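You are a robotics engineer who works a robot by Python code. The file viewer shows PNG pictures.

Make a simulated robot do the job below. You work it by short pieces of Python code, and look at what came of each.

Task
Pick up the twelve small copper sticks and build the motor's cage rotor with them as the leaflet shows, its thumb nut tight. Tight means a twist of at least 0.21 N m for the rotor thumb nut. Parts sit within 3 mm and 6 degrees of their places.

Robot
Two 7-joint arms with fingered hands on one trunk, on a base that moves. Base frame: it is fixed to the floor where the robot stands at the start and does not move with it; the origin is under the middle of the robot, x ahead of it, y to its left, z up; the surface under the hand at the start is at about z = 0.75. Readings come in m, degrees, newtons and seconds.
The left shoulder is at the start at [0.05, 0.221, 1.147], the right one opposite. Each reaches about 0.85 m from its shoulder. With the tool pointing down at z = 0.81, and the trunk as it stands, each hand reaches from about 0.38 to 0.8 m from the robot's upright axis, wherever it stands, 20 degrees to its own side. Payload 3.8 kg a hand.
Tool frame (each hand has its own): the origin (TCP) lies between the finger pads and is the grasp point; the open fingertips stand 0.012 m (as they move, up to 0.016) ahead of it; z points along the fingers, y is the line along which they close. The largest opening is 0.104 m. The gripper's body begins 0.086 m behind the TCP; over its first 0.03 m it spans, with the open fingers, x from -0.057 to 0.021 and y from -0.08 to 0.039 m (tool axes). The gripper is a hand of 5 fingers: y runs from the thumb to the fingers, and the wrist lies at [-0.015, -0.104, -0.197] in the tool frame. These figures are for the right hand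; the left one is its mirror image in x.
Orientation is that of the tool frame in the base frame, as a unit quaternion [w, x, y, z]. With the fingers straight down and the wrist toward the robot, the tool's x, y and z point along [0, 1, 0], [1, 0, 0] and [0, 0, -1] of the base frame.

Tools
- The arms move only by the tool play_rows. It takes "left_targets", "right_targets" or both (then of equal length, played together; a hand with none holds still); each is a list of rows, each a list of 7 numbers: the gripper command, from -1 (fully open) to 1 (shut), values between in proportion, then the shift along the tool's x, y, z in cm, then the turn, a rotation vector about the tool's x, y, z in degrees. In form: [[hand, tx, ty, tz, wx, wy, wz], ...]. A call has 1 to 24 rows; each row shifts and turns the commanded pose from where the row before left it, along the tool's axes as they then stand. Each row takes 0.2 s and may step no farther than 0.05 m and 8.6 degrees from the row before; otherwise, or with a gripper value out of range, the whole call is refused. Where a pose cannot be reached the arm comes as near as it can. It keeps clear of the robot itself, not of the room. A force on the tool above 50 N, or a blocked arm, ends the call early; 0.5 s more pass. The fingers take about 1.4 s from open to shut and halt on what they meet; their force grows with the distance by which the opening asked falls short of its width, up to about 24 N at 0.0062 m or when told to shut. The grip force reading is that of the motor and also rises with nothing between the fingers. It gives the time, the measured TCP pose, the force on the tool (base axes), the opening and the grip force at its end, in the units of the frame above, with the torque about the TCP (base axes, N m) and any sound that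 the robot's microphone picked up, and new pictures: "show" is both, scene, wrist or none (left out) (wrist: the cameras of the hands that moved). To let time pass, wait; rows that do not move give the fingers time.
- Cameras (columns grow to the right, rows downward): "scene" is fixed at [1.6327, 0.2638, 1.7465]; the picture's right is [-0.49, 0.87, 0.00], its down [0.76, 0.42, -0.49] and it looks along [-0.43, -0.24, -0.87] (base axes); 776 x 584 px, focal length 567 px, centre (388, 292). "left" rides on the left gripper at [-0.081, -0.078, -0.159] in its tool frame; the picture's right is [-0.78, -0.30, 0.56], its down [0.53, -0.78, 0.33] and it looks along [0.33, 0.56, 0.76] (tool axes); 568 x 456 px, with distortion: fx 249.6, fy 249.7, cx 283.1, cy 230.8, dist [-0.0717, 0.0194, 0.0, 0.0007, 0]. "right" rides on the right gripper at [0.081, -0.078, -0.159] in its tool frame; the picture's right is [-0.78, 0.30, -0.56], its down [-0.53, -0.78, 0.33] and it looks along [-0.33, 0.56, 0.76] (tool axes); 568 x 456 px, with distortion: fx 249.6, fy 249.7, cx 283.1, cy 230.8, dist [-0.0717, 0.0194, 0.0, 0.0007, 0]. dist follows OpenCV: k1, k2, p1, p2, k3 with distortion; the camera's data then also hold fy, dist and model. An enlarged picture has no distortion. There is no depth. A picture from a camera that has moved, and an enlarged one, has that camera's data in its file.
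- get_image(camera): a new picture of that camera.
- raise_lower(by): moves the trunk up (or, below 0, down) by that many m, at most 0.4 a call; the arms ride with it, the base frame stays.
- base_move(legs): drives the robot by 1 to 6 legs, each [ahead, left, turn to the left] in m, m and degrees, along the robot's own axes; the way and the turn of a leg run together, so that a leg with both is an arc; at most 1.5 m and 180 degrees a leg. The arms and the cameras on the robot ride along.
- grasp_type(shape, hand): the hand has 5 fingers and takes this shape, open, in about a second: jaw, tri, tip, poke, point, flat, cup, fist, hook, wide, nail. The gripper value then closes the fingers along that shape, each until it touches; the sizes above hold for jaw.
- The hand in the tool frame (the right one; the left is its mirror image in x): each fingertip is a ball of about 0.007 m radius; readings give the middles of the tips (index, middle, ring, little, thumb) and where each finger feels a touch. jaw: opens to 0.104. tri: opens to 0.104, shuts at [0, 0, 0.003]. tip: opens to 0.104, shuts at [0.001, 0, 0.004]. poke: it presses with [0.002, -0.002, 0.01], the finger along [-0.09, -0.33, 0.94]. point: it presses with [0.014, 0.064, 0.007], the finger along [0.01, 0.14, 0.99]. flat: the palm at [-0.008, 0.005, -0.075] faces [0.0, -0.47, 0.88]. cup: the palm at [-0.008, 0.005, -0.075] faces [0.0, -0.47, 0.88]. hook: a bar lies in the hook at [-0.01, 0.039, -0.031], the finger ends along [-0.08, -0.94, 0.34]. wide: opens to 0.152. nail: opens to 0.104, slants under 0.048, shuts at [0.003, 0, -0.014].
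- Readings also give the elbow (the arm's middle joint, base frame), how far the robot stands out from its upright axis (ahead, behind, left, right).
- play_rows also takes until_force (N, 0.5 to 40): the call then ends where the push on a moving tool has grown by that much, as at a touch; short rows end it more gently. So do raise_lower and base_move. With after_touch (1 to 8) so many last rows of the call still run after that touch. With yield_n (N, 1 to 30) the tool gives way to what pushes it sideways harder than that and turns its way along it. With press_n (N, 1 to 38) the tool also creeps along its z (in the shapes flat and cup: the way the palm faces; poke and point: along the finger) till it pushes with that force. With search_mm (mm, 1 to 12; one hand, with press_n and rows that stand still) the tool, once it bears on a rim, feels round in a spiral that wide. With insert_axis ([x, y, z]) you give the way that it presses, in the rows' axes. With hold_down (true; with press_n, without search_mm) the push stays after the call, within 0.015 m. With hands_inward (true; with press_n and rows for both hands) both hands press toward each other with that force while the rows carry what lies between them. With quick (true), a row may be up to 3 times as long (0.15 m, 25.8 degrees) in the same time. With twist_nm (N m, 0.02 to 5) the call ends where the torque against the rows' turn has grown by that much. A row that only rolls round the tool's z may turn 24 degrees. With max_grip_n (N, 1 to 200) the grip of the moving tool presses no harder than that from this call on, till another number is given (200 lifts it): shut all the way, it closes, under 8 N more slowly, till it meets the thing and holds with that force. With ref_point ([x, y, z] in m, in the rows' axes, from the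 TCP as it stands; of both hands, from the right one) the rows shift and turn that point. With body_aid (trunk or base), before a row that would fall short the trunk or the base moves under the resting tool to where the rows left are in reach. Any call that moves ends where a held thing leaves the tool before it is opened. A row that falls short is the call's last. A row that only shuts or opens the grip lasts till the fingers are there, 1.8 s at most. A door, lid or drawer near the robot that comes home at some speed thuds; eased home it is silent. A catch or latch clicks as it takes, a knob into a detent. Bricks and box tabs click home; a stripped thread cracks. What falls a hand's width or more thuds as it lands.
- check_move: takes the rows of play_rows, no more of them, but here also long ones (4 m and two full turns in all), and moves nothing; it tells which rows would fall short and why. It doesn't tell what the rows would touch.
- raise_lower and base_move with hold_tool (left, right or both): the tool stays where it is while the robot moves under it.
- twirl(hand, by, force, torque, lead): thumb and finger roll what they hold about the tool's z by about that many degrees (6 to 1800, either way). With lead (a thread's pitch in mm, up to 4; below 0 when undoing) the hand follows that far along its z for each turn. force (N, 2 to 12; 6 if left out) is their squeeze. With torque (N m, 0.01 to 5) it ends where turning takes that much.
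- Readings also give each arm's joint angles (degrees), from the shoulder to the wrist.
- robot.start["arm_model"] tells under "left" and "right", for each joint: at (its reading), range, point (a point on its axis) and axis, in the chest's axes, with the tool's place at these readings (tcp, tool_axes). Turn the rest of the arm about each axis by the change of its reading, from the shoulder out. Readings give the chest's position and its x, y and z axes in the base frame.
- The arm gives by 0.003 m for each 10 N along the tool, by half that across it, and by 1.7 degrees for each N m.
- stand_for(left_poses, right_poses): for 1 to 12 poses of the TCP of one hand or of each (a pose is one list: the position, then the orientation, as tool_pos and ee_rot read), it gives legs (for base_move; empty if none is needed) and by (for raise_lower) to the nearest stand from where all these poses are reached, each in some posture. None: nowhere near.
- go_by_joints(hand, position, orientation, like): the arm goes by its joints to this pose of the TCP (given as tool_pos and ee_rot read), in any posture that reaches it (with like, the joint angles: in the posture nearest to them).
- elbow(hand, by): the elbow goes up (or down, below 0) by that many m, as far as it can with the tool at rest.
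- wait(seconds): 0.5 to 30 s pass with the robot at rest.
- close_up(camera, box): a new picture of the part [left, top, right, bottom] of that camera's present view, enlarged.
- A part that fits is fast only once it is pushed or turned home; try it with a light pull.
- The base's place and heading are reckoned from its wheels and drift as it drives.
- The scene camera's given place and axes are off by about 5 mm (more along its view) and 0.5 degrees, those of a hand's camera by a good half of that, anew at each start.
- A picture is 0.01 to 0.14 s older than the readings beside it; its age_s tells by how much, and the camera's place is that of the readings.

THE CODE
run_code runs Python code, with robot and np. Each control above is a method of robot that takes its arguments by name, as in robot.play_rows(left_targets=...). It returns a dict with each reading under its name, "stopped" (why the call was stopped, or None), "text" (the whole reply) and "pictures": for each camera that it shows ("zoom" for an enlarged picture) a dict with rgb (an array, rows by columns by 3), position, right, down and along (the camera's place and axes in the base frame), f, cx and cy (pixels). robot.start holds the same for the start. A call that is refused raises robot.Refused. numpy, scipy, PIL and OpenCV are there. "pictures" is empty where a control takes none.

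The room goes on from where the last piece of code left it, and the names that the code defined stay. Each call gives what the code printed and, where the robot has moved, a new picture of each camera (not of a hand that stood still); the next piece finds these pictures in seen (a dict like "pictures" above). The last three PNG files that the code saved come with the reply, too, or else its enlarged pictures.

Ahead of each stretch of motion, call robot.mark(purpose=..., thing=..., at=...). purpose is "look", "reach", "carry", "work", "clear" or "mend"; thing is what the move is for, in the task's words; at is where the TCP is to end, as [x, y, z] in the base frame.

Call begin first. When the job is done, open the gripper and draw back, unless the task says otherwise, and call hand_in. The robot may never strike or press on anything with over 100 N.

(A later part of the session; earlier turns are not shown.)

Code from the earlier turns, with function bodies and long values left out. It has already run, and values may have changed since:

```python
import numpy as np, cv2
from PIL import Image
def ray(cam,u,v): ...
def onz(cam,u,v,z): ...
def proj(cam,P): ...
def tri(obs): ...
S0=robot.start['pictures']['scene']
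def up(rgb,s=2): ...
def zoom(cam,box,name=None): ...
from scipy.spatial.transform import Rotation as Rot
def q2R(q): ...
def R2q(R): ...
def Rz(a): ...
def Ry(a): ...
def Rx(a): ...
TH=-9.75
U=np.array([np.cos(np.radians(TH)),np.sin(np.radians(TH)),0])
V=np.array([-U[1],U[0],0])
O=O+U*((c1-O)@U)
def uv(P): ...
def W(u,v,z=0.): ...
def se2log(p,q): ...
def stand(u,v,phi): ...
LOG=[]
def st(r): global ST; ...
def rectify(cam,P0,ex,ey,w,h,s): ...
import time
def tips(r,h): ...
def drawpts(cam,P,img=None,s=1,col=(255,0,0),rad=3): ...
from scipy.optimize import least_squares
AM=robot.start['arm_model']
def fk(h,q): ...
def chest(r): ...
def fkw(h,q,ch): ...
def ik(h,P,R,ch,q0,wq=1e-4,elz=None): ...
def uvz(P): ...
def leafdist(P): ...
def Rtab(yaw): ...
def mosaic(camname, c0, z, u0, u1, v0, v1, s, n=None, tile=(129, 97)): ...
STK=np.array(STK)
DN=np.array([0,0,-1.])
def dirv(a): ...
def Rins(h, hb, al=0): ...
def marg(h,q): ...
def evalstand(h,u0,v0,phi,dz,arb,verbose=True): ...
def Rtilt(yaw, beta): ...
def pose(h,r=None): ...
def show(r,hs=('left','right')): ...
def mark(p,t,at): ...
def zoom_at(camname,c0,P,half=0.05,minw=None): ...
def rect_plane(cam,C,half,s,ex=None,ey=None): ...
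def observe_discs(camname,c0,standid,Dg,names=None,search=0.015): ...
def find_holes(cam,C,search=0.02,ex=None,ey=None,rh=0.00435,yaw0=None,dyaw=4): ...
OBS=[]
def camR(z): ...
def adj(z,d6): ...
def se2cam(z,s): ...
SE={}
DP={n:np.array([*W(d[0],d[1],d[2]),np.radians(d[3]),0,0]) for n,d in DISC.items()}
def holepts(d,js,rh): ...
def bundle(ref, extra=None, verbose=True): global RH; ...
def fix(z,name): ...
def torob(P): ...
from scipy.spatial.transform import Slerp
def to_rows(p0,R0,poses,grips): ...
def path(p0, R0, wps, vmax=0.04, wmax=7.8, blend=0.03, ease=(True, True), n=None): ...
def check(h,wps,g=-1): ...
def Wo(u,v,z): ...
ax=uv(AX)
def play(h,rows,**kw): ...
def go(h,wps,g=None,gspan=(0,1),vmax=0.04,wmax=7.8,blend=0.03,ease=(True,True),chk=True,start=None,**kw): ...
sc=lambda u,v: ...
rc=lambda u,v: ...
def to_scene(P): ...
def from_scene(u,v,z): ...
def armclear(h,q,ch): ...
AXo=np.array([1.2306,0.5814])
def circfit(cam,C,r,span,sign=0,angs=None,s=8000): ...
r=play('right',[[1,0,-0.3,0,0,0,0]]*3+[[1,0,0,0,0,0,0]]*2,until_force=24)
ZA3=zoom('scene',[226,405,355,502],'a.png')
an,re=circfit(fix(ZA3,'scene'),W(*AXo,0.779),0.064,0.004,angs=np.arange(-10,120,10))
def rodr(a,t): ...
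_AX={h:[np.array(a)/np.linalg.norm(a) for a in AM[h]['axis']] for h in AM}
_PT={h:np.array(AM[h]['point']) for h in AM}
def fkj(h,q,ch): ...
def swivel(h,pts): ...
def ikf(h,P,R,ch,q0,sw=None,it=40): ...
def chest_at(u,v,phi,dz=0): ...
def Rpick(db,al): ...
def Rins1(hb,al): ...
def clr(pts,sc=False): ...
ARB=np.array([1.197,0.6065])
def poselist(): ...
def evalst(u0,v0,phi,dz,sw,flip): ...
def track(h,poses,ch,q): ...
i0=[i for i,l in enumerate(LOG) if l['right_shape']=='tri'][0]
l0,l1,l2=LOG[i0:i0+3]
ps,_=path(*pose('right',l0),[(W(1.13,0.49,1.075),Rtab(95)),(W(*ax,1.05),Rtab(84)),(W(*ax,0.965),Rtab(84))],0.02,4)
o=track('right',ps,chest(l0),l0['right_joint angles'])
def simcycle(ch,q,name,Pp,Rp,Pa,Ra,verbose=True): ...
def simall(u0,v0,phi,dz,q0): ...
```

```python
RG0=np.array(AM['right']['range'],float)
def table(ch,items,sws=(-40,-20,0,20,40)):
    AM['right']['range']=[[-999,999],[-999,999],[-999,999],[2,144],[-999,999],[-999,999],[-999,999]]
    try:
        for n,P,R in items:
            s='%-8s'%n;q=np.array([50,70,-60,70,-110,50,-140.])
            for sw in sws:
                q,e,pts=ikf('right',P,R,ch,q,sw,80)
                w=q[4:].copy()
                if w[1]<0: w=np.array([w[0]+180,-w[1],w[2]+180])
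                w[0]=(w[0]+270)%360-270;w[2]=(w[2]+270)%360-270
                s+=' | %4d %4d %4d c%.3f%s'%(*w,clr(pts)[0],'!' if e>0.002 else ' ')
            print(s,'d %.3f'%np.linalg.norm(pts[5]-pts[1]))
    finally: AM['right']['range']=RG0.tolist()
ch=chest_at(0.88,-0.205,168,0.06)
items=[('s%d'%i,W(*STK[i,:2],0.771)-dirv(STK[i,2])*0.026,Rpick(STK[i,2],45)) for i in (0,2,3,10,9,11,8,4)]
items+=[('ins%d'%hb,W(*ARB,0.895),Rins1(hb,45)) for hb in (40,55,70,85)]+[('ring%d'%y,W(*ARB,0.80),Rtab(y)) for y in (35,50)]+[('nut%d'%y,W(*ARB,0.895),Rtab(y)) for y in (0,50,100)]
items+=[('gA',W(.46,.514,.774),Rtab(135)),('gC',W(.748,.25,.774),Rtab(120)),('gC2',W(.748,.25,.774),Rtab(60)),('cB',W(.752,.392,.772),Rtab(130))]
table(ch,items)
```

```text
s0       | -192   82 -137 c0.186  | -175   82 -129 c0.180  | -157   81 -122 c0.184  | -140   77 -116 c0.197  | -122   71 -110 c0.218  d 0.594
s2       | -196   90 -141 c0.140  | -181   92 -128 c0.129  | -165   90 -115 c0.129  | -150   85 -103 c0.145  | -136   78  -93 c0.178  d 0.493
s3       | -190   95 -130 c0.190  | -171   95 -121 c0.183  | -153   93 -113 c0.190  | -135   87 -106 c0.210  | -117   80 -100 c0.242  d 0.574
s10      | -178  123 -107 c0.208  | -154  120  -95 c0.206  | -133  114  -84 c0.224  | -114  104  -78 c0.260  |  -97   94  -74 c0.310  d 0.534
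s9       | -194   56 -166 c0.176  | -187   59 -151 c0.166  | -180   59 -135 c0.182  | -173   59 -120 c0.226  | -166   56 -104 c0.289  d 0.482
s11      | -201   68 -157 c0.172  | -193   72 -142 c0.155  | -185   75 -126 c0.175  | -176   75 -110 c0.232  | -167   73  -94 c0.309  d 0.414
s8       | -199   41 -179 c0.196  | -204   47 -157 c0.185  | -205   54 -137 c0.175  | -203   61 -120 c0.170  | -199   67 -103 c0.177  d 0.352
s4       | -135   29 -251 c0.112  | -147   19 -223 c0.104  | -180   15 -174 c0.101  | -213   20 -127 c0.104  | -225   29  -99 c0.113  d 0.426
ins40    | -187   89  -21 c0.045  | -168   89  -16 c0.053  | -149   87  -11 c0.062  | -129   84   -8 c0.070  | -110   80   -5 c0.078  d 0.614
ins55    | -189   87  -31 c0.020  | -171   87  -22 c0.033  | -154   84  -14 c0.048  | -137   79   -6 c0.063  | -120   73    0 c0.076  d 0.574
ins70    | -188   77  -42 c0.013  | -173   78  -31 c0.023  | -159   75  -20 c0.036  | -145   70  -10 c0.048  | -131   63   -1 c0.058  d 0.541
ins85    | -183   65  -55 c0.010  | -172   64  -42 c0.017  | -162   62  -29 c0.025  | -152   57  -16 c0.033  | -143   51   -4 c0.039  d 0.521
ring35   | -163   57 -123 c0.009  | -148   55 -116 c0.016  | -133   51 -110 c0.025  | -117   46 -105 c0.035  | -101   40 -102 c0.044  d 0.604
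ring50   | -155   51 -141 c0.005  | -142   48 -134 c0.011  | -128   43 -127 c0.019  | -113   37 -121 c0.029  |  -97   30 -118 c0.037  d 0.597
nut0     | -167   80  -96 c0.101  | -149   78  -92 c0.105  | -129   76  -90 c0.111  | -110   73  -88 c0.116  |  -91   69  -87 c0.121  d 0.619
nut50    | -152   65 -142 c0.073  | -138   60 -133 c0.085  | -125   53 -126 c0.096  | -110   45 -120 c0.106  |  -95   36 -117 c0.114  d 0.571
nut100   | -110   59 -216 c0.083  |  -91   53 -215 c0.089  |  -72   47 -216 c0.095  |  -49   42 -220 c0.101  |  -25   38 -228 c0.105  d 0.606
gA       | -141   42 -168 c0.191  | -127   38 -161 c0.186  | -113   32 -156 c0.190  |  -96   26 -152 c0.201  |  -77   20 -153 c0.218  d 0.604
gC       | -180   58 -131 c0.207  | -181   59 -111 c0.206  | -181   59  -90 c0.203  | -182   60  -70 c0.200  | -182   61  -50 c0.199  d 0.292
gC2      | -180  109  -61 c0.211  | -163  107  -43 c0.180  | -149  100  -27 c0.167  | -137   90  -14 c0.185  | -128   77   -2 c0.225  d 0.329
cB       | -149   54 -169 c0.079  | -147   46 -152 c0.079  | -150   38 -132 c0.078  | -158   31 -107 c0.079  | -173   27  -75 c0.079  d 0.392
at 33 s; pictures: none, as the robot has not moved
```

```python
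def Rpick2(db,al):
    a=np.radians(al);d=dirv(db);x=d*np.cos(a)-DN*np.sin(a);z=DN*np.cos(a)+d*np.sin(a);return np.stack([x,np.cross(z,x),z],1)
def Rins2(hb,al): return Rins('right',hb,al)
def table(ch,items,sws=(-20,0,20,40,60)):
    AM['right']['range']=[[-999,999],[-999,999],[-999,999],[2,144],[-999,999],[-999,999],[-999,999]]
    try:
        for n,P,R in items:
            s='%-7s'%n;q=np.array([50,70,-60,70,-110,50,-140.])
            for sw in sws:
                q,e,pts=ikf('right',P,R,ch,q,sw,80)
                w=q[4:].copy()
                if w[1]>0: w=np.array([w[0]+180,-w[1],w[2]+180])
                w[0]=(w[0]+180)%360-180;w[2]=(w[2]+180)%360-180
                s+=' |%4d %4d %4d c%.3f%s'%(*w,clr(pts)[0],'!' if e>0.002 else ' ')
            print(s,'d %.3f'%np.linalg.norm(pts[5]-pts[1]))
    finally: AM['right']['range']=RG0.tolist()
al=36
for u0,dz in ((0.88,0.06),):
    ch=chest_at(u0,-0.205,168,dz)
    items=[('s%d'%i,W(*STK[i,:2],0.771)+dirv(STK[i,2])*0.026,Rpick2(STK[i,2]+180,al)) for i in (0,1,2,3,10,9,6,11,7,8,4)]
    items+=[('s%db'%i,W(*STK[i,:2],0.771)-dirv(STK[i,2])*0.026,Rpick2(STK[i,2],al)) for i in (8,4,7,11)]
    items+=[('ins%d'%hb,W(*ARB,0.895),Rins2(hb,al)) for hb in (-30,-20,-10,0,10,25)]
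    table(ch,items)
```

```text
s0      |  75  -25   25 c0.002  |  87  -14   30 c0.001  | 121   -3   12 c0.000  | -97   -8 -111 c0.001  | -81  -19 -111 c0.008  d 0.536
s1      |  23  -29   86 c0.025  |  12  -24  114 c0.024  |  -2  -23  147 c0.026  | -16  -26  179 c0.031  | -25  -31 -154 c0.041  d 0.477
s2      |  87  -31    4 c0.000  | 105  -19    1 c0.001  | 153   -9  -32 c0.003  |-123  -13 -100 c0.004  | -95  -25 -113 c0.003  d 0.498
s3      |  38  -25   65 c0.032  |  24  -18   96 c0.031  |  -5  -16  142 c0.033  | -30  -20 -175 c0.038  | -40  -28 -148 c0.048  d 0.471
s10     | -20  -53  133 c0.189  | -19  -59  152 c0.181  | -17  -65  169 c0.175  | -13  -69 -172 c0.176  |  -7  -72 -155 c0.199  d 0.342
s9      |  82  -70  -48 c0.207! |  29  -64  -58 c0.195! |  39  -74  -56 c0.238! |  37  -74  -57 c0.238! |  34  -74  -57 c0.238! d 0.623
s6      | 117  -69  -52 c0.166  | 138  -65  -55 c0.167  | 159  -63  -59 c0.173  |-178  -62  -65 c0.181  |-156  -63  -70 c0.192  d 0.615
s11     | 109  -55  -33 c0.130  | 130  -46  -40 c0.133  | 156  -40  -52 c0.148  |-173  -39  -68 c0.176  |-145  -42  -82 c0.208  d 0.551
s7      | 111  -70  -47 c0.071  | 131  -62  -52 c0.071  | 153  -57  -60 c0.079  | 177  -55  -71 c0.095  |-158  -56  -81 c0.116  d 0.574
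s8      | 109  -72  -48 c0.038  | 129  -64  -53 c0.037  | 150  -57  -62 c0.043  | 174  -54  -73 c0.056  |-161  -56  -85 c0.076  d 0.559
s4      | 174 -101  -68 c0.094! |-178 -101  -69 c0.102! |-175 -100  -71 c0.111! |-171  -97  -73 c0.120! | 135  -89  -89 c0.219! d 0.621
s8b     |  32 -121 -152 c0.159  |  52 -112 -141 c0.172  |  69 -100 -134 c0.214  |  84  -87 -131 c0.278  |  98  -73 -131 c0.340  d 0.474
s4b     |  13 -107  178 c0.153  |  31 -102 -168 c0.157  |  48  -93 -158 c0.189  |  63  -82 -151 c0.243  |  77  -70 -146 c0.297  d 0.487
s7b     |  34 -120 -154 c0.187  |  54 -111 -145 c0.205  |  71 -100 -139 c0.245  |  87  -88 -137 c0.301  | 104  -76 -138 c0.361  d 0.512
s11b    |  42 -118 -150 c0.310  |  62 -111 -145 c0.329  |  81 -103 -142 c0.357  |  99  -94 -142 c0.393  | 117  -86 -145 c0.431  d 0.580
ins-30  |   2  -73   29 c0.053  |  20  -72   34 c0.062  |  38  -70   38 c0.069  |  56  -66   41 c0.077  |  75  -62   43 c0.082  d 0.616
ins-20  |   1  -73   25 c0.038  |  17  -71   33 c0.053  |  32  -68   41 c0.067  |  48  -63   47 c0.079  |  64  -56   52 c0.088  d 0.588
ins-10  |   0  -68   20 c0.029  |  14  -66   31 c0.044  |  27  -63   41 c0.058  |  40  -58   50 c0.070  |  53  -50   58 c0.079  d 0.563
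ins0    |   1  -60   15 c0.023  |  11  -59   27 c0.035  |  22  -56   39 c0.048  |  31  -51   51 c0.058  |  40  -44   63 c0.066  d 0.542
ins10   |   3  -51    7 c0.018  |  10  -50   22 c0.028  |  16  -47   37 c0.037  |  22  -43   52 c0.045  |  26  -38   68 c0.050  d 0.526
ins25   |  13  -36   -8 c0.014  |  12  -33   11 c0.019  |   9  -31   33 c0.024  |   5  -29   57 c0.027  |   0  -29   81 c0.030  d 0.515
at 33 s; pictures: none, as the robot has not moved
```

```python
p,R=pose('right')
mark('clear','rotor shaft on its stand',W(0.84,0.30,1.06))
r=play('right',[[0.2,0,0,0,0,0,0]]);show(r,['right']);print(r['right_fingertips'])
p,R=pose('right')
r=go('right',[(W(1.229,0.575,0.93),Rtab(84)),(W(1.225,0.57,1.07),Rtab(86)),(W(1.08,0.45,1.08),Rtab(95)),(W(0.90,0.36,1.08),Rtab(105))],g=-0.6,vmax=0.04,blend=0.025)
show(r,['right'])
```

```text
t 34.9 stopped None ["right joints allow a turn about the tool's z of: [40.0, 0.0]", 'stops so far: 1']
  right uvz [1.2279 0.5718 0.8667] F [-0.7, 0.1, 0.5] T [0.01, 0.0, 0.0] open 0.0429 gf 0.0 q [45.2, 66.7, -51.9, 41.5, -111.8, 37.9, -154.3] el [1.2548 0.1525 1.1642]
    right_mean force [-0.69, -3.62, -0.08]
[[0.0088, 0.0277, 0.0032], [-0.0085, 0.0287, 0.0037], [-0.0251, -0.0068, -0.0547], [-0.0375, -0.0081, -0.0606], [-0.0002, -0.0293, 0.0034]]
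t 38.6 stopped None ["right joints allow a turn about the tool's z of: [150.0, -40.0]", 'stops so far: 1']
  right uvz [0.8989 0.3633 1.0798] F [-0.8, 0.5, 0.8] T [-0.03, 0.02, 0.0] open 0.0821 gf 0.1 q [62.0, 67.5, -50.1, 110.5, -129.7, 86.5, -120.0] el [1.241  0.167  1.2008]
at 39 s; pictures: scene, right
```

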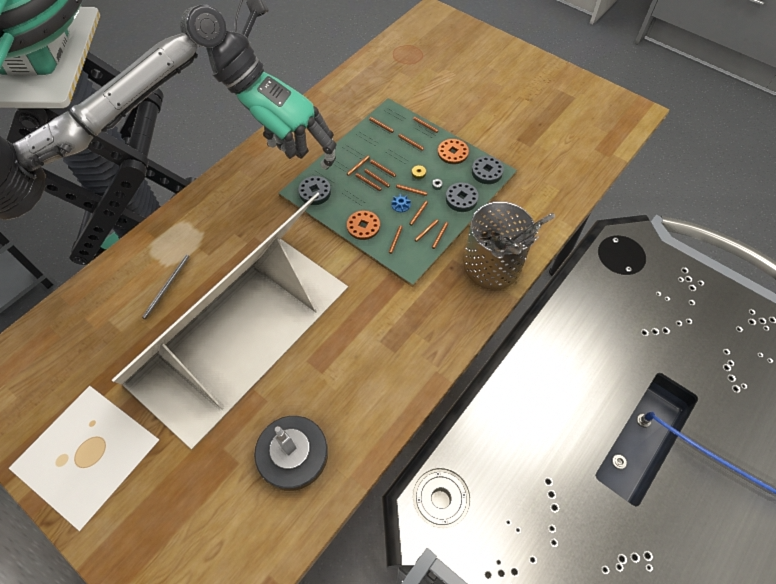

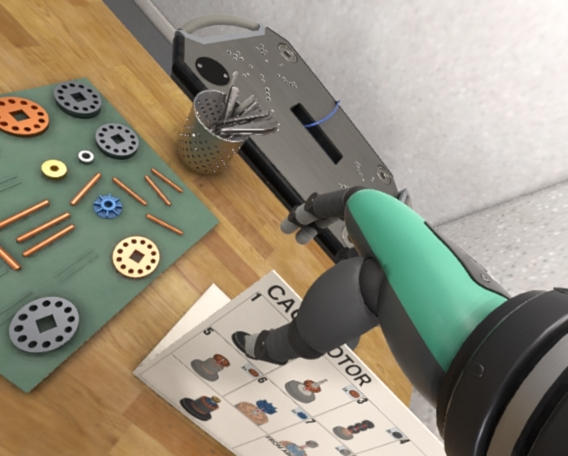

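```python
P4={k:dict(v) for k,v in seen.items()}
def observe(camname,standid,names=None,search=0.006,c0=None):
    c0=seen[camname] if c0 is None else c0;ims=[]
    for nme in (names or DP):
        d=DP[nme];zc=zoom_at(camname,fix(c0,camname),d[:3],0.05)
        if zc is None: continue
        f=find_holes(fix(zc,camname),d[:3],search,yaw0=round(np.degrees(d[3])))
        if len(f['holes'])>=6:
            OBS.append(dict(cam=camname,stand=standid,name=nme,z={k:v for k,v in zc.items() if k!='rgb'},tcp=None if camname=='scene' else pose(camname),px={j:h[1] for j,h in f['holes'].items()}))
        print(camname,nme,len(f['holes']),(uv(f['c'])-uv(d[:3]))*1000,f['yaw'])
        ims.append(cv2.resize(f['im'],(300,300)))
    return np.hstack(ims+[np.zeros((300,300,3),np.uint8)]*(5-len(ims)))
a=observe('right',2);bundle(2)
ZH=fix(zoom('scene',[235,65,364,175]),'scene')
p,R=pose('right')
img=drawpts(ZH,tips(ST,'right'),s=2,rad=5)
Image.fromarray(img).save('a.png')
ZH2=fix(zoom('right',[215,170,405,380]),'right')
Image.fromarray(drawpts(ZH2,tips(ST,'right'),s=2,rad=5)).save('b.png')
print(ST['right_fingertips'])
```

```text
right gA 12 [-1.      0.8333] 13.0
right gB 12 [-0.6667  0.6667] 13.0
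right gC 12 [-0.5    -0.1667] -9.0
right cA 8 [-1.      0.6667] 14.0
right cB 12 [-0.5  0. ] 28.0
scene [-0.     -0.413  -1.8705] [ 0.2395 -0.2483  0.1385]
left [-0.1361 -0.0713 -2.3091] [0.2164 0.0517 0.0933]
right [-1.2521 -0.6997  2.1929] [ 0.2203  0.0296 -0.2223]
SE {-1: (array([28.6312, -7.9497]), np.float64(-1.3199446331984224)), 2: (array([0., 0.]), np.float64(0.0))} RH 0.026506853326708137
cA [0.4893 0.4127 0.7741] [13.5974  0.0227 -0.013 ]
cB [0.7805 0.3795 0.7741] [27.6654  0.0013 -0.0037]
gA [0.4916 0.5077 0.7803] [13.5984  0.0217 -0.0102]
gB [0.5916 0.5052 0.7802] [13.5948  0.0211 -0.0114]
gC [0.7734 0.2358 0.7801] [-8.7146 -0.0384 -0.0613]
[('sgA', 0.2, [-0.1, -0.2]), ('sgB', 0.1, [0.2, -0.2]), ('sgC', 0.2, [-0.1, 0.2]), ('scA', 0.1, [0.1, 0.1]), ('scB', 0.1, [-0.1, 0.1]), ('rgA', 0.4, [1.5, 0.4]), ('rgB', 0.5, [0.1, 0.6]), ('rgC', 0.5, [-0.6, -0.2]), ('rcA', 0.5, [1.3, -0.2]), ('rcB', 0.3, [-0.2, -0.1]), ('lgA', 0.2, [-0.1, -0.0]), ('lgB', 0.1, [0.1, -0.1]), ('lcA', 0.1, [-0.1, 0.1]), ('rgA', 0.3, [-0.9, 0.6]), ('rgB', 0.3, [-0.8, 0.1]), ('rgC', 0.3, [0.4, -0.7]), ('rcA', 0.4, [-0.7, 0.8]), ('rcB', 0.3, [0.4, -0.2])]
[[0.0093, 0.0486, 0.0039], [-0.0079, 0.0486, 0.0036], [-0.0251, -0.0068, -0.0547], [-0.0375, -0.0081, -0.0606], [0.0, -0.0494, 0.0024]]
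at 39 s; pictures: a.png, b.png
```

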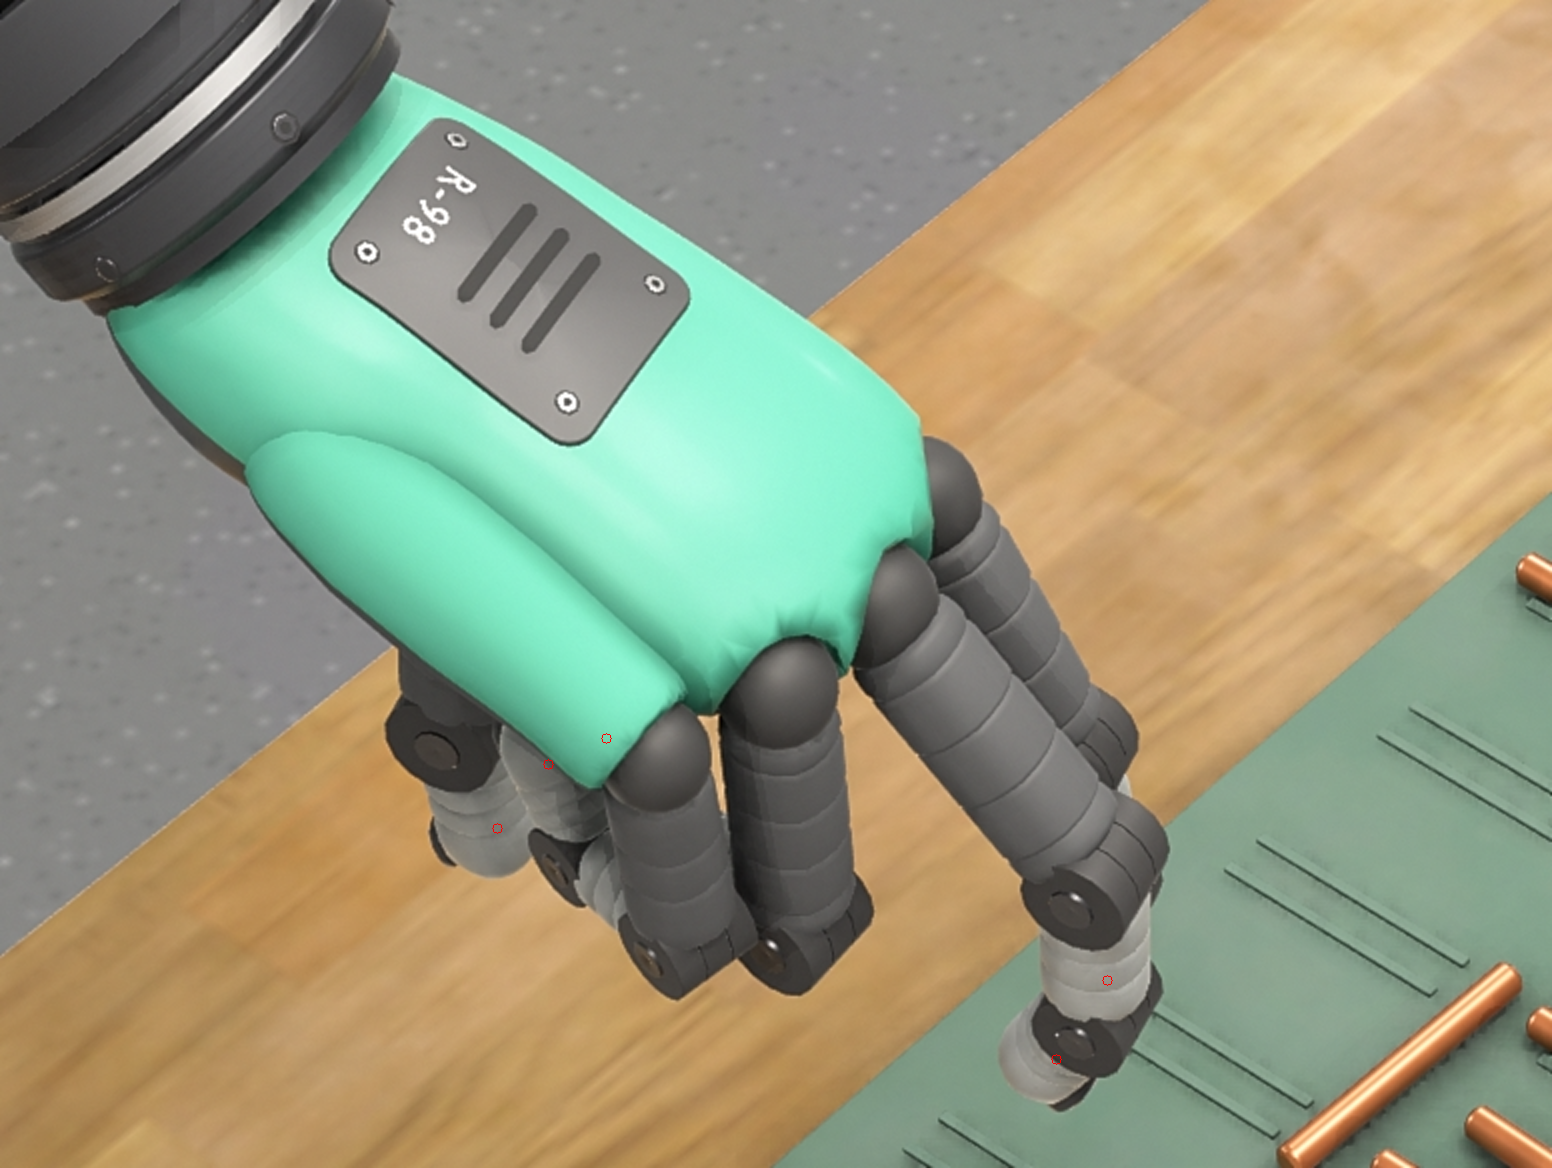

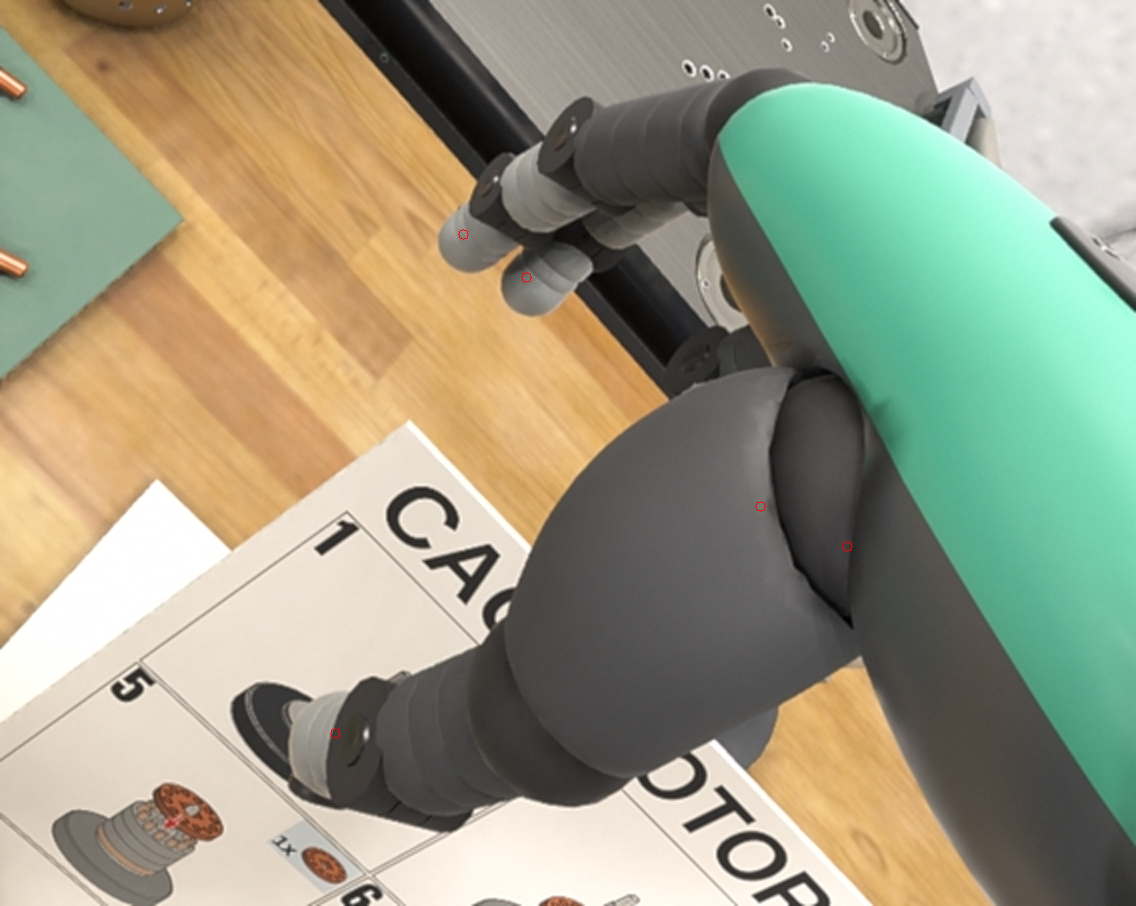

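```python
p,R=pose('right')
def on_toolx(cam,u,v,x):
    o,d=ray(cam,u,v);o=R.T@(o-p);d=R.T@d;return o+d*(x-o[0])/d[0]
for n,u,v,x in [('ring pip',770,953,-0.036),('little pip',650,963,-0.051),('little dip',557,867,-0.046),('mid pip',1070,907,-0.018),('mid dip',1072,1043,-0.016),('ring mcp',783,695,-0.028),('little mcp',660,757,-0.045),('mid mcp',890,600,-0.009),('thumb',481,828,0.0),('midtip',1042,1058,-0.008)]:
    print(n,on_toolx(ZH,(u+.5)/2-.5,(v+.5)/2-.5,x))
Sf=fix(S0,'scene');R4=fix(P4['right'],'right')
X,e=tri([(fix(P4['scene'],'scene'),318,194),(ZH2,408/2,422/2)]);print('leaflet top corner',uvz(to_scene(X)),e)
ZC=fix(zoom('scene',[450,185,579,300],'a.png'),'scene');ZC2=fix(zoom('right',[165,75,290,180],'b.png'),'right')
```

```text
ring pip [-0.036   0.0215 -0.0345]
little pip [-0.051   0.0118 -0.043 ]
little dip [-0.046  -0.0041 -0.0505]
mid pip [-0.018   0.0606 -0.0421]
mid dip [-0.016   0.0566 -0.0112]
ring mcp [-0.028   0.026  -0.0777]
little mcp [-0.045   0.0163 -0.078 ]
mid mcp [-0.009   0.033  -0.0807]
thumb [ 0.     -0.0525  0.0035]
midtip [-0.008   0.0461  0.0043]
leaflet top corner [0.8822 0.4126 1.0116] [0.59, 0.59]
at 39 s; pictures: a.png, b.png
```

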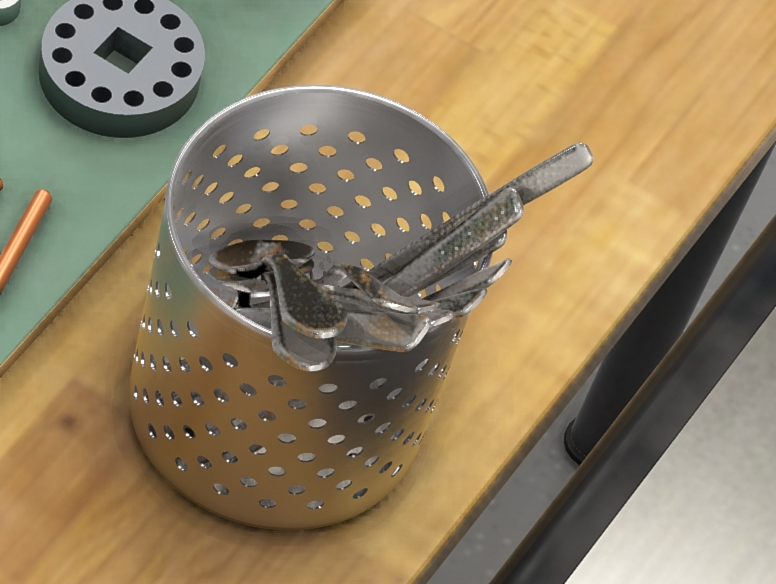

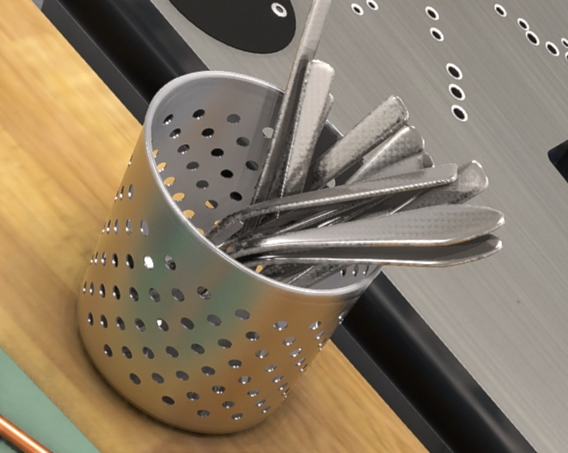

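```python
for n,a,b in [('spoon1',(305,366),(499,244)),('spoon2',(325,333),(502,220)),('knife',(517,200),(322,62)),('rim',(336,219),(268,183))]:
    X,e=tri([(ZC,*a),(ZC2,*b)]);print(n,uvz(to_scene(X)),e)
HS=np.array([[-0.015,-0.104,-0.197,0.05],[-0.015,-0.072,-0.155,0.042],[-0.015,-0.05,-0.125,0.036],[-0.015,-0.025,-0.105,0.036],[-0.035,0.005,-0.085,0.022],[0.0,0.012,-0.085,0.022],[0.0,-0.04,-0.07,0.023],
 [0.081,-0.078,-0.159,0.021],[0.045,-0.077,-0.158,0.008],[-0.028,0.022,-0.035,0.011],[-0.044,0.012,-0.043,0.01],[-0.009,0.028,-0.035,0.011]])
def hand_pts(P,R,w):
    f=[[0.005,w/2+0.007,0.003,0.008],[0,-w/2-0.007,0.003,0.008],[0.008,0.04+w*0.25,-0.04,0.011],[0,-0.02-w*0.35,-0.025,0.011]]
    S=np.vstack([HS,f]);return P+S[:,:3]@R.T,S[:,3]
def leafd(A):  # A: n x 3 in table coordinates (scene frame, true height)
    e=np.array([0,0.146,0.259]);L=np.linalg.norm(e);e=e/L;d=A-np.array([0.882,0.268,0.757])
    s=np.clip(d[:,0],0,0.418);t=np.clip(d@e,0,L);return np.linalg.norm(d-np.outer(s,[1,0,0])-np.outer(t,e),axis=1)
def gussd(A):
    n=np.array([0.153,0.09]);n=n/np.linalg.norm(n);pl=(A[:,1:]-[0.445,0.757])@n
    return np.hypot(np.maximum(np.maximum(0.935-A[:,0],A[:,0]-1.255),0),np.maximum(np.maximum(pl,0.30-A[:,1]),np.maximum(A[:,2]-0.93,0)))
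def cupd(A):
    c=np.hypot(np.maximum(np.hypot(A[:,0]-0.655,A[:,1]-0.66)-0.064,0),np.maximum(A[:,2]-0.90,0))
    k=np.hypot(np.maximum(np.hypot(A[:,0]-0.675,A[:,1]-0.69)-0.085,0),np.maximum(np.maximum(A[:,2]-0.985,0.88-A[:,2]),0))
    return np.minimum(c,k)
SIMFRAME=False
def tab(Pw):
    Pw=np.atleast_2d(Pw)
    if not SIMFRAME:
        s=SE[-1];c=W(0.6,0.4);Pw=c+(Pw-c-np.array([s[0],s[1],0]))@Rz(-np.degrees(s[2])).T
    d=Pw-O;return np.stack([d@U,d@V,Pw[:,2]],1)
def clearances(P,R,pts,w=0.02,obj=None):
    A,r=hand_pts(P,R,w)
    if obj is not None: A=np.vstack([A,P+obj[:,:3]@R.T]);r=np.append(r,obj[:,3])
    A=tab(A);F=tab(pts[3]+np.linspace(0,1,34)[:,None]*(pts[5]-pts[3]))
    fr=np.interp(np.linspace(0,1,34),[0,0.2,0.4,1],[0.06,0.045,0.03,0.025])
    return dict(fore=(leafd(F)-fr).min(),leaf=(np.minimum(leafd(A),gussd(A))-r).min(),cup=min((cupd(A)-r).min(),(cupd(F)-fr).min()),low=(A[:,2]-r).min())
def sim(poses,ch,q,w=0.02,obj=None):
    o=track('right',poses,ch,q);C=[clearances(P,R,x[2],w,obj) for (P,R),x in zip(poses,o)]
    Q=np.array([x[0] for x in o]);rg=RG0
    m=np.minimum(Q-rg[:,0],rg[:,1]-Q).min(0)
    return dict(q=Q[-1],Q=Q,err=max(x[1] for x in o),marg=m,sw=swivel('right',o[-1][2]),dq=np.abs(np.diff(np.vstack([q,Q]),axis=0)).max(),**{k:min(c[k] for c in C) for k in C[0]})
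def fmt(s): return 'q%s sw%4.0f err%.3f marg%3.0f(j%d) dq%3.0f fore%.3f leaf%.3f cup%.3f'%(np.round(s['q']).astype(int),s['sw'],s['err'],s['marg'].min(),s['marg'].argmin()+1,s['dq'],s['fore'],s['leaf'],s['cup'])
def slerp(Ra,Rb,t): return Slerp([0,1],Rot.from_matrix([Ra,Rb]))(t).as_matrix()
def stickobj(al):
    a=np.radians(al);d=np.array([-np.cos(a),0,np.sin(a)]);return np.array([[*(d*t),0.004] for t in (0.02,0.04,0.06)])
DISCOBJ=np.array([[0.025*np.cos(a),0.025*np.sin(a),0.005,0.011] for a in np.arange(0,6.28,0.785)])
def cycle(ch,q,name,Pp,Rp,Pa,Ra,obj,w,zt=0.97,via=(0.80,0.50)):
    wps=[(Pp+[0,0,0.06],Rp),(W(*via,0.93),slerp(Rp,Ra,0.55)),(W(0.98,0.59,zt),slerp(Rp,Ra,0.9)),(np.array([Pa[0],Pa[1],zt]),Ra),(Pa,Ra)]
    p,R,_,_=fkj('right',q,ch);ps,_=path(p,R,wps[-2::-1]+[(Pp,Rp)],0.04,7.8);s1=sim(ps,ch,q,w)
    ps,_=path(Pp,Rp,wps,0.04,7.8);s2=sim(ps,ch,s1['q'],w,obj)
    print('%-4s'%name,'pick',fmt(s1),'\n     put ',fmt(s2),len(ps));return s2['q']
def simall(u0,v0,phi,dz,al=50,hb=58):
    ch=chest_at(u0,v0,phi,dz);print('stand',u0,v0,phi,dz)
    q,e,pts=ikf('right',W(*ARB,0.96),Rtab(50),ch,[100,120,-110,60,50,-50,70],30,80)
    for n,(u,v),y1,y2,z in [('cA',(.46,.419),140,44,0.80),('gA',(.46,.514),140,44,0.812),('gC',(.748,.25),110,36,0.83)]:
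        q=cycle(ch,q,n,W(u,v,0.774),Rtab(y1),W(*ARB,z),Rtab(y2),DISCOBJ,0.08)
    q,e,pts=ikf('right',W(*ARB,0.96),Rins1(hb,al),ch,[110,125,-120,60,30,-80,160],0,80)
    for i in (11,9,8,4,10,2,0):
        u,v,a=STK[i];q=cycle(ch,q,'s%d'%i,W(u,v,0.771)-dirv(a)*0.026,Rpick(a,al),W(*ARB,0.895),Rins1(hb,al),stickobj(al),0.015)
SIMFRAME=True
simall(0.87,-0.205,172,0.05)
SIMFRAME=False
```

```text
spoon1 [0.7446 0.6938 0.9267] [0.83, 0.83]
spoon2 [0.7375 0.6941 0.9372] [0.36, 0.36]
knife [0.6229 0.7085 0.9045] [0.3, 0.3]
rim [0.6507 0.6548 0.8765] [0.0, 0.0]
stand 0.87 -0.205 172 0.05
cA   pick q[ 58  77 -84  78  49 -33  62] sw  18 err0.000 marg  8(j2) dq  8 fore0.103 leaf0.045 cup0.058 
     put  q[ 107  126 -140   37   84  -34   60] sw  37 err0.000 marg  7(j3) dq  8 fore0.006 leaf0.045 cup0.058 27
gA   pick q[ 53  68 -71  50  78 -28  22] sw  13 err0.000 marg  9(j2) dq 14 fore0.022 leaf0.045 cup0.034 
     put  q[ 100  125 -142   40   91  -32   61] sw  46 err0.000 marg  5(j3) dq 13 fore0.019 leaf0.045 cup0.035 27
gC   pick q[ 36 105 -99 139   0 -67 143] sw  49 err0.020 marg  1(j4) dq  9 fore0.035 leaf0.045 cup0.103 
     put  q[  91  120 -146   41  101  -34   70] sw  58 err0.018 marg  1(j3) dq  9 fore0.042 leaf0.045 cup0.102 24
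s11  pick q[ 113  146 -146  141  163   21  171] sw  -9 err0.281 marg  1(j1) dq106 fore-0.027 leaf0.048 cup0.125 
     put  q[-30 100 -87  55 148 -36 158] sw 124 err0.231 marg  1(j2) dq 24 fore0.049 leaf0.048 cup0.098 29
s9   pick q[ 127  146 -146  128  163   16  171] sw -17 err0.255 marg  1(j2) dq 27 fore0.038 leaf0.048 cup0.124 
     put  q[-30 100 -87  55 147 -36 158] sw 124 err0.247 marg  1(j2) dq 19 fore0.034 leaf0.048 cup0.093 29
s8   pick q[ 112  146 -146  133  163   29  171] sw  -2 err0.154 marg  1(j2) dq 12 fore0.042 leaf0.034 cup0.125 
     put  q[-30 100 -87  55 148 -36 158] sw 124 err0.147 marg  1(j2) dq 12 fore0.040 leaf0.034 cup0.098 29
s4   pick q[ 123  146 -146  111  163    1  171] sw  -4 err0.130 marg  1(j2) dq 13 fore0.001 leaf0.004 cup0.120 
     put  q[-29 100 -88  55 147 -36 158] sw 123 err0.130 marg  1(j2) dq 13 fore0.003 leaf0.005 cup0.099 28
s10  pick q[-65 146  11  94 100 -75 108] sw  66 err0.049 marg  1(j1) dq  6 fore0.081 leaf0.049 cup0.074 
     put  q[  -2  101 -106   55  134  -39  163] sw 114 err0.038 marg  1(j1) dq  8 fore0.070 leaf0.049 cup0.074 27
s2   pick q[-65 129  -5  90  64 -64 102] sw  77 err0.025 marg  1(j1) dq 14 fore0.083 leaf0.045 cup0.083 
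     put  q[  -9  100 -101   55  137  -38  162] sw 116 err0.000 marg  1(j7) dq 12 fore0.070 leaf0.045 cup0.084 29
s0   pick q[-65 135 -10  65  86 -58  90] sw  86 err0.135 marg  1(j1) dq 13 fore0.083 leaf0.046 cup0.024 
     put  q[  -6  100 -103   55  136  -38  163] sw 115 err0.109 marg  1(j1) dq 10 fore0.070 leaf0.046 cup0.025 28
at 39 s; pictures: none, as the robot has not moved
```

```python
FREE=[[-999,999],[-999,999],[-999,999],[2,144],[-999,999],[-999,999],[-999,999]]
def wrapq(q):
    q=np.array(q,float);w=lambda a:(a+180)%360-180
    if q[5]>0: q[4:]=[q[4]+180,-q[5],q[6]+180]
    q[[0,2,4,6]]=w(q[[0,2,4,6]])
    if q[2]>-45 or q[0]<0:
        alt=q.copy();alt[0]=w(q[0]+180);alt[1]=180-q[1];alt[2]=w(q[2]+180)
        if alt[0]>0 and alt[2]<0: q=alt
    return q
def family(P,R,ch,sws=np.arange(-30,71,5)):
    AM['right']['range']=FREE;out=[]
    try:
        q=np.array([60,60,-60,70,30,-60,60.])
        for sw in sws:
            q,e,pts=ikf('right',P,R,ch,q,sw,80);out.append((sw,wrapq(q),e,pts))
    finally: AM['right']['range']=RG0.tolist()
    return out
def qmarg(q): return np.minimum(q-RG0[:,0],RG0[:,1]-q)
def report(ch,items):
    for n,P,R in items:
        F=[(sw,q,clearances(P,R,pts)['fore'],pts) for sw,q,e,pts in family(P,R,ch) if e<0.001 and qmarg(q).min()>5]
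        if not F: print('%-8s none'%n);continue
        a,b=F[0],F[-1]
        print('%-8s sw %3d..%3d'%(n,a[0],b[0]),np.round(a[1]).astype(int),np.round(b[1]).astype(int),'fore %.3f..%.3f'%(a[2],b[2]),'d %.3f'%np.linalg.norm(a[3][5]-a[3][1]))
SIMFRAME=True
al=50
ch=chest_at(0.87,-0.205,172,0.05)
items=[('s%d'%i,W(*STK[i,:2],0.771)-dirv(STK[i,2])*0.026,Rpick(STK[i,2],al)) for i in (0,2,10,9,11,8,4)]
items+=[('ins%d_%d'%(hb,z*100),W(*ARB,z),Rins1(hb,al)) for hb in (50,60,75,90) for z in (0.895,0.95)]
items+=[('ring%d'%y,W(*ARB,0.80),Rtab(y)) for y in (40,55)]+[('ringh',W(*ARB,0.92),Rtab(45))]
report(ch,items)
SIMFRAME=False
```

```text
s0       sw -30.. 55 [ 25  47 -15  52  -7 -87  44] [  84   56 -141   52   67  -71   72] fore 0.116..0.188 d 0.583
s2       sw -15.. 40 [-11  54  -2  90  -1 -95  52] [  89   76 -136   90   41  -83   85] fore 0.083..0.134 d 0.482
s10      sw  20.. 40 [  74   51 -109   77   66 -109  101] [  90   44 -136   77   83  -98  104] fore 0.200..0.253 d 0.523
s9       sw -30.. 35 [ 11  46 -29  96 -17 -62  22] [  91   53 -137   96    8  -66   71] fore 0.099..0.213 d 0.458
s11      sw -30.. 30 [  3  49 -36 113 -24 -75  31] [  89   52 -139  113    6  -83   77] fore 0.092..0.215 d 0.394
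s8       sw  25.. 40 [-55  76   0 125 -30 -67  61] [-13  89 -48 125 -26 -73  73] fore 0.113..0.122 d 0.338
s4       sw  45.. 65 [  76  100 -131  109  -51  -37   82] [154  78 140 109 -49 -49  96] fore 0.087..0.102 d 0.410
ins50_89 sw -30.. 30 [ 139  130 -104   45    4  -88  149] [ 102  119 -129   45   59  -77  166] fore 0.012..0.051 d 0.596
ins50_95 sw -30.. 40 [132 131 -97  52   6 -94 145] [  81  120 -118   52   69  -77  167] fore 0.049..0.101 d 0.584
ins60_89 sw -30.. 30 [ 136  139 -102   57    4  -84  142] [  96  127 -124   57   53  -71  166] fore 0.003..0.046 d 0.573
ins60_95 sw -30.. 40 [131 138 -96  63   6 -90 139] [  77  127 -116   63   64  -70  166] fore 0.044..0.095 d 0.560
ins75_89 sw  10.. 40 [ 106  141 -115   69   32  -67  153] [  85  132 -125   69   52  -57  166] fore 0.022..0.037 d 0.545
ins75_95 sw  15.. 50 [  95  142 -109   74   40  -69  152] [  68  133 -117   74   62  -54  166] fore 0.071..0.084 d 0.532
ins90_89 sw  35.. 45 [  87  141 -123   74   41  -45  158] [  80  137 -126   74   45  -42  164] fore 0.021..0.023 d 0.531
ins90_95 sw  45.. 55 [  72  141 -118   79   51  -43  159] [  65  138 -121   79   55  -38  164] fore 0.068..0.068 d 0.517
ring40   sw -30.. 35 [136 136 -98  36  28 -52  49] [ 109  126 -140   36   81  -37   64] fore -0.019..0.007 d 0.608
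ring55   sw -30.. 40 [134 139 -96  38  39 -46  29] [ 105  128 -141   38   96  -27   42] fore -0.021..0.003 d 0.606
ringh    sw -30.. 70 [124 141 -86  55  35 -67  43] [  61  125 -130   55  121  -28   54] fore 0.069..0.115 d 0.578
at 39 s; pictures: none, as the robot has not moved
```

```python
def rotv(R):
    c=np.clip((np.trace(R)-1)/2,-1,1);t=np.arccos(c);v=np.array([R[2,1]-R[1,2],R[0,2]-R[2,0],R[1,0]-R[0,1]])
    return v*(0.5 if t<1e-6 else t/(2*np.sin(t)))
def expv(v):
    t=np.linalg.norm(v);return np.eye(3) if t<1e-12 else rodr(v/t,t)
_K=[np.array([[0,-a[2],a[1]],[a[2],0,-a[0]],[-a[1],a[0],0]]) for a in _AX['right']];_K2=[k@k for k in _K];_AT=np.array(AM['right']['at']);_TC=np.array(AM['right']['tcp']);_TA=Rot.from_matrix(np.array(AM['right']['tool_axes']).T).as_matrix();I3=np.eye(3)
def fkr(q,ch):
    R=ch[1];t=ch[0];pts=np.empty((7,3));axs=np.empty((7,3));a=np.radians(q-_AT);s=np.sin(a);c=1-np.cos(a)
    for i in range(7):
        p=R@_PT['right'][i]+t;pts[i]=p;axs[i]=R@_AX['right'][i]
        R=R@(I3+s[i]*_K[i]+c[i]*_K2[i]);t=p-R@_PT['right'][i]
    P=R@_TC+t;d=P-pts;J=np.empty((6,7))
    J[0]=axs[:,1]*d[:,2]-axs[:,2]*d[:,1];J[1]=axs[:,2]*d[:,0]-axs[:,0]*d[:,2];J[2]=axs[:,0]*d[:,1]-axs[:,1]*d[:,0];J[3:]=0.25*axs.T
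    return P,R@_TA,pts,J
I6=np.eye(6)
def track_free(poses,ch,q):
    q=np.array(q,float);out=[];p,Rt,pts,J=fkr(q,ch)
    for P,R in poses:
        for k in range(3):
            e=np.concatenate([P-p,0.25*rotv(R@Rt.T)])
            if k==0: e=e*0.5
            dq=np.degrees(J.T@np.linalg.solve(J@J.T+1e-4*I6,e));q=q+dq*min(1,20/(abs(dq).max()+1e-9));p,Rt,pts,J=fkr(q,ch)
        out.append((q,np.linalg.norm(P-p),pts))
    return out
def spline_poses(keys,ts):
    # keys: poses at uniform parameter; Catmull-Rom in position and in rotation vectors about the middle key
    from scipy.interpolate import CubicSpline
    R0=keys[len(keys)//2][1];X=np.array([np.concatenate([P,rotv(R@R0.T)]) for P,R in keys])
    Y=CubicSpline(np.linspace(0,1,len(keys)),X,bc_type='natural')(ts)
    return [(y[:3],expv(y[3:])@R0) for y in Y]
def plan(ch,q0,A,B,qB,w=0.02,obj=None,swB=None,nv=3,N=16,need=0.03,lowz=0.80,it=12):
    # transit from pose A (joints q0) to pose B (joints about qB); returns key poses
    K0=[]
    for t in np.arange(1,nv+1)/(nv+1):
        P,R,_,_=fkr((1-t)*np.array(q0)+t*np.array(qB),ch);P=P.copy()
        if tab(P)[0,0]>0.72: P[2]=max(P[2],0.95)
        K0.append((P,R))
    ts=np.arange(1,N+1)/N
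    def keys(x): return [A]+[(P+x[6*i:6*i+3]*0.05,expv(x[6*i+3:6*i+6]*0.15)@R) for i,(P,R) in enumerate(K0)]+[B]
    def res(x):
        ps=spline_poses(keys(x),ts);o=track_free(ps,ch,q0);e=[];pp=A;qq=np.array(q0);vs=[]
        for k,((P,R),(q,er,pts)) in enumerate(zip(ps,o)):
            c=clearances(P,R,pts,w,obj);m=qmarg(q);m[3]=min(144-q[3],q[3]-22)
            e+=[np.maximum(9-m,0)*0.5,[er*300,max(need+0.005-c['fore'],0)*300,max(need-c['leaf'],0)*300,max(need-c['cup'],0)*300,max(lowz-c['low'],0)*150 if k<N-1 else 0]]
            v=np.concatenate([(P-pp[0])/0.045,np.degrees(rotv(R@pp[1].T))/9,(q-qq)/20]);vs.append(v);pp=(P,R);qq=q
        vs=np.array(vs);e+=[vs.ravel()*0.5,np.diff(vs,axis=0).ravel()*1.0]
        if swB is not None: e.append([(swivel('right',o[-1][2])-swB)*0.12])
        return np.concatenate(e)
    s=least_squares(res,np.zeros(6*nv),diff_step=None,jac='2-point',max_nfev=it,x_scale=1.0,ftol=1e-2)
    return keys(s.x)
def dense(keys,n=24): return spline_poses(keys,np.arange(1,n+1)/n)
def bestq(P,R,ch,sw):
    F=[(abs(s-sw),q) for s,q,e,pts in family(P,R,ch,np.arange(-30,71,10)) if e<0.001]
    return min(F,key=lambda x:x[0])[1]
SIMFRAME=True;t0=time.time()
ch=chest_at(0.875,-0.205,170,0.05);hb=58
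HV=(W(*ARB,0.945),Rins1(hb,al));qH=bestq(*HV,ch,20);print(np.round(qH))
for i in (11,8,4,10,2,0):
    u,v,a=STK[i];Pk=W(u,v,0.771)-dirv(a)*0.026;B=(Pk+[0,0,0.05],Rpick(a,al));qB=bestq(*B,ch,10)
    if qB[0]<40: qB=bestq(*B,ch,40)
    k=plan(ch,qH,HV,B,qB,0.015,stickobj(al));ps=dense(k)+[(Pk+[0,0,0.025],B[1]),(Pk,B[1])]
    s=sim(ps,ch,qH,0.015,stickobj(al));print(i,fmt(s),np.round([tab(x[0])[0] for x in k[1:-1]],2).tolist(),round(time.time()-t0))
SIMFRAME=False
```

```text
[  94.  128. -112.   62.   49.  -81.  163.]
11 q[  65   58 -108  111   -4  -82   61] sw   9 err0.000 marg 11(j7) dq  6 fore0.037 leaf0.030 cup0.080 [[0.98, 0.6, 0.93], [0.79, 0.52, 0.9], [0.62, 0.38, 0.86]] 2
8 q[ 40  87 -99 125 -25 -72  70] sw  35 err0.000 marg  9(j4) dq  6 fore0.055 leaf0.029 cup0.098 [[1.05, 0.61, 0.95], [0.89, 0.56, 0.95], [0.75, 0.44, 0.91]] 4
4 q[  59   96 -113  108  -49  -38   82] sw  45 err0.000 marg 14(j7) dq  8 fore0.059 leaf0.030 cup0.058 [[1.06, 0.63, 0.95], [0.9, 0.6, 0.95], [0.75, 0.52, 0.92]] 6
10 q[  86   42 -129   74   79 -101  102] sw  34 err0.000 marg  9(j6) dq  6 fore0.062 leaf0.101 cup0.028 [[0.98, 0.65, 0.89], [0.78, 0.58, 0.91], [0.68, 0.44, 0.86]] 9
2 q[  69   76 -110   88   36  -86   80] sw  31 err0.000 marg 12(j7) dq  4 fore0.042 leaf0.041 cup0.053 [[1.06, 0.6, 0.92], [0.93, 0.56, 0.89], [0.81, 0.52, 0.86]] 12
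0 q[  66   57 -102   48   45  -79   65] sw  28 err0.000 marg  9(j6) dq  6 fore0.062 leaf0.056 cup0.030 [[1.05, 0.59, 0.95], [0.9, 0.57, 0.92], [0.76, 0.51, 0.89]] 14
at 39 s; pictures: none, as the robot has not moved
```

```python
def ostand(u,v,phi):
    w=from_scene(u,v,0);return [w[0],w[1],phi+TH+np.degrees(SE[-1][2])]
def mystand():
    x,y,hd=ST['robot x, y, heading'];return np.append(tab(np.array([x,y,0]))[0,:2],hd-TH-np.degrees(SE[-1][2]))
print(mystand())
pts=[ST['robot x, y, heading'],ostand(0.885,-0.262,170),ostand(0.875,-0.205,170)]
legs=[se2log(a,b) for a,b in zip(pts[:-1],pts[1:])];print(legs)
mark('reach','first copper end ring',DP['cA'][:3])
r=st(robot.base_move(legs=legs));show(r);print(mystand())
```

```text
[  0.9541  -0.2428 130.9699]
[[0.05168377100490731, 0.05177861469735408, 39.03005536680158], [0.01974602365713699, -0.054397560145026586, 0.0]]
t 42.9 stopped stopped in leg 2: the robot was blocked (trunk on something outside, right, 0.75 m up); the commanded pose is now the measured one ['the trunk leant on something, up to 74 N', 'hardest press of base, trunk or arm so far: 34 N', 'stops so far: 2', 'stopped in leg 2: the robot was blocked (trunk on something outside, right, 0.75 m up); the commanded pose is now the measured one']
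  left uvz [ 0.3581 -0.3228  1.0951] F [0.7, 1.2, 0.0] T [0.03, 0.03, 0.04] open 0.1037 gf 0.0 q [50.3, 47.6, -32.5, 117.2, 45.6, -95.4, 41.6] el [ 0.6113 -0.5998  1.1291]
  right uvz [0.4592 0.219  1.0802] F [-0.4, -0.4, 0.5] T [-0.01, 0.02, 0.0] open 0.0821 gf 0.0 q [61.9, 67.8, -50.0, 110.5, -129.5, 86.2, -120.1] el [0.8508 0.2739 1.1984]
[  0.8754  -0.2192 168.9699]
at 43 s; hardest press of base, trunk or arm so far: 34 N; pictures: scene, right, left
```

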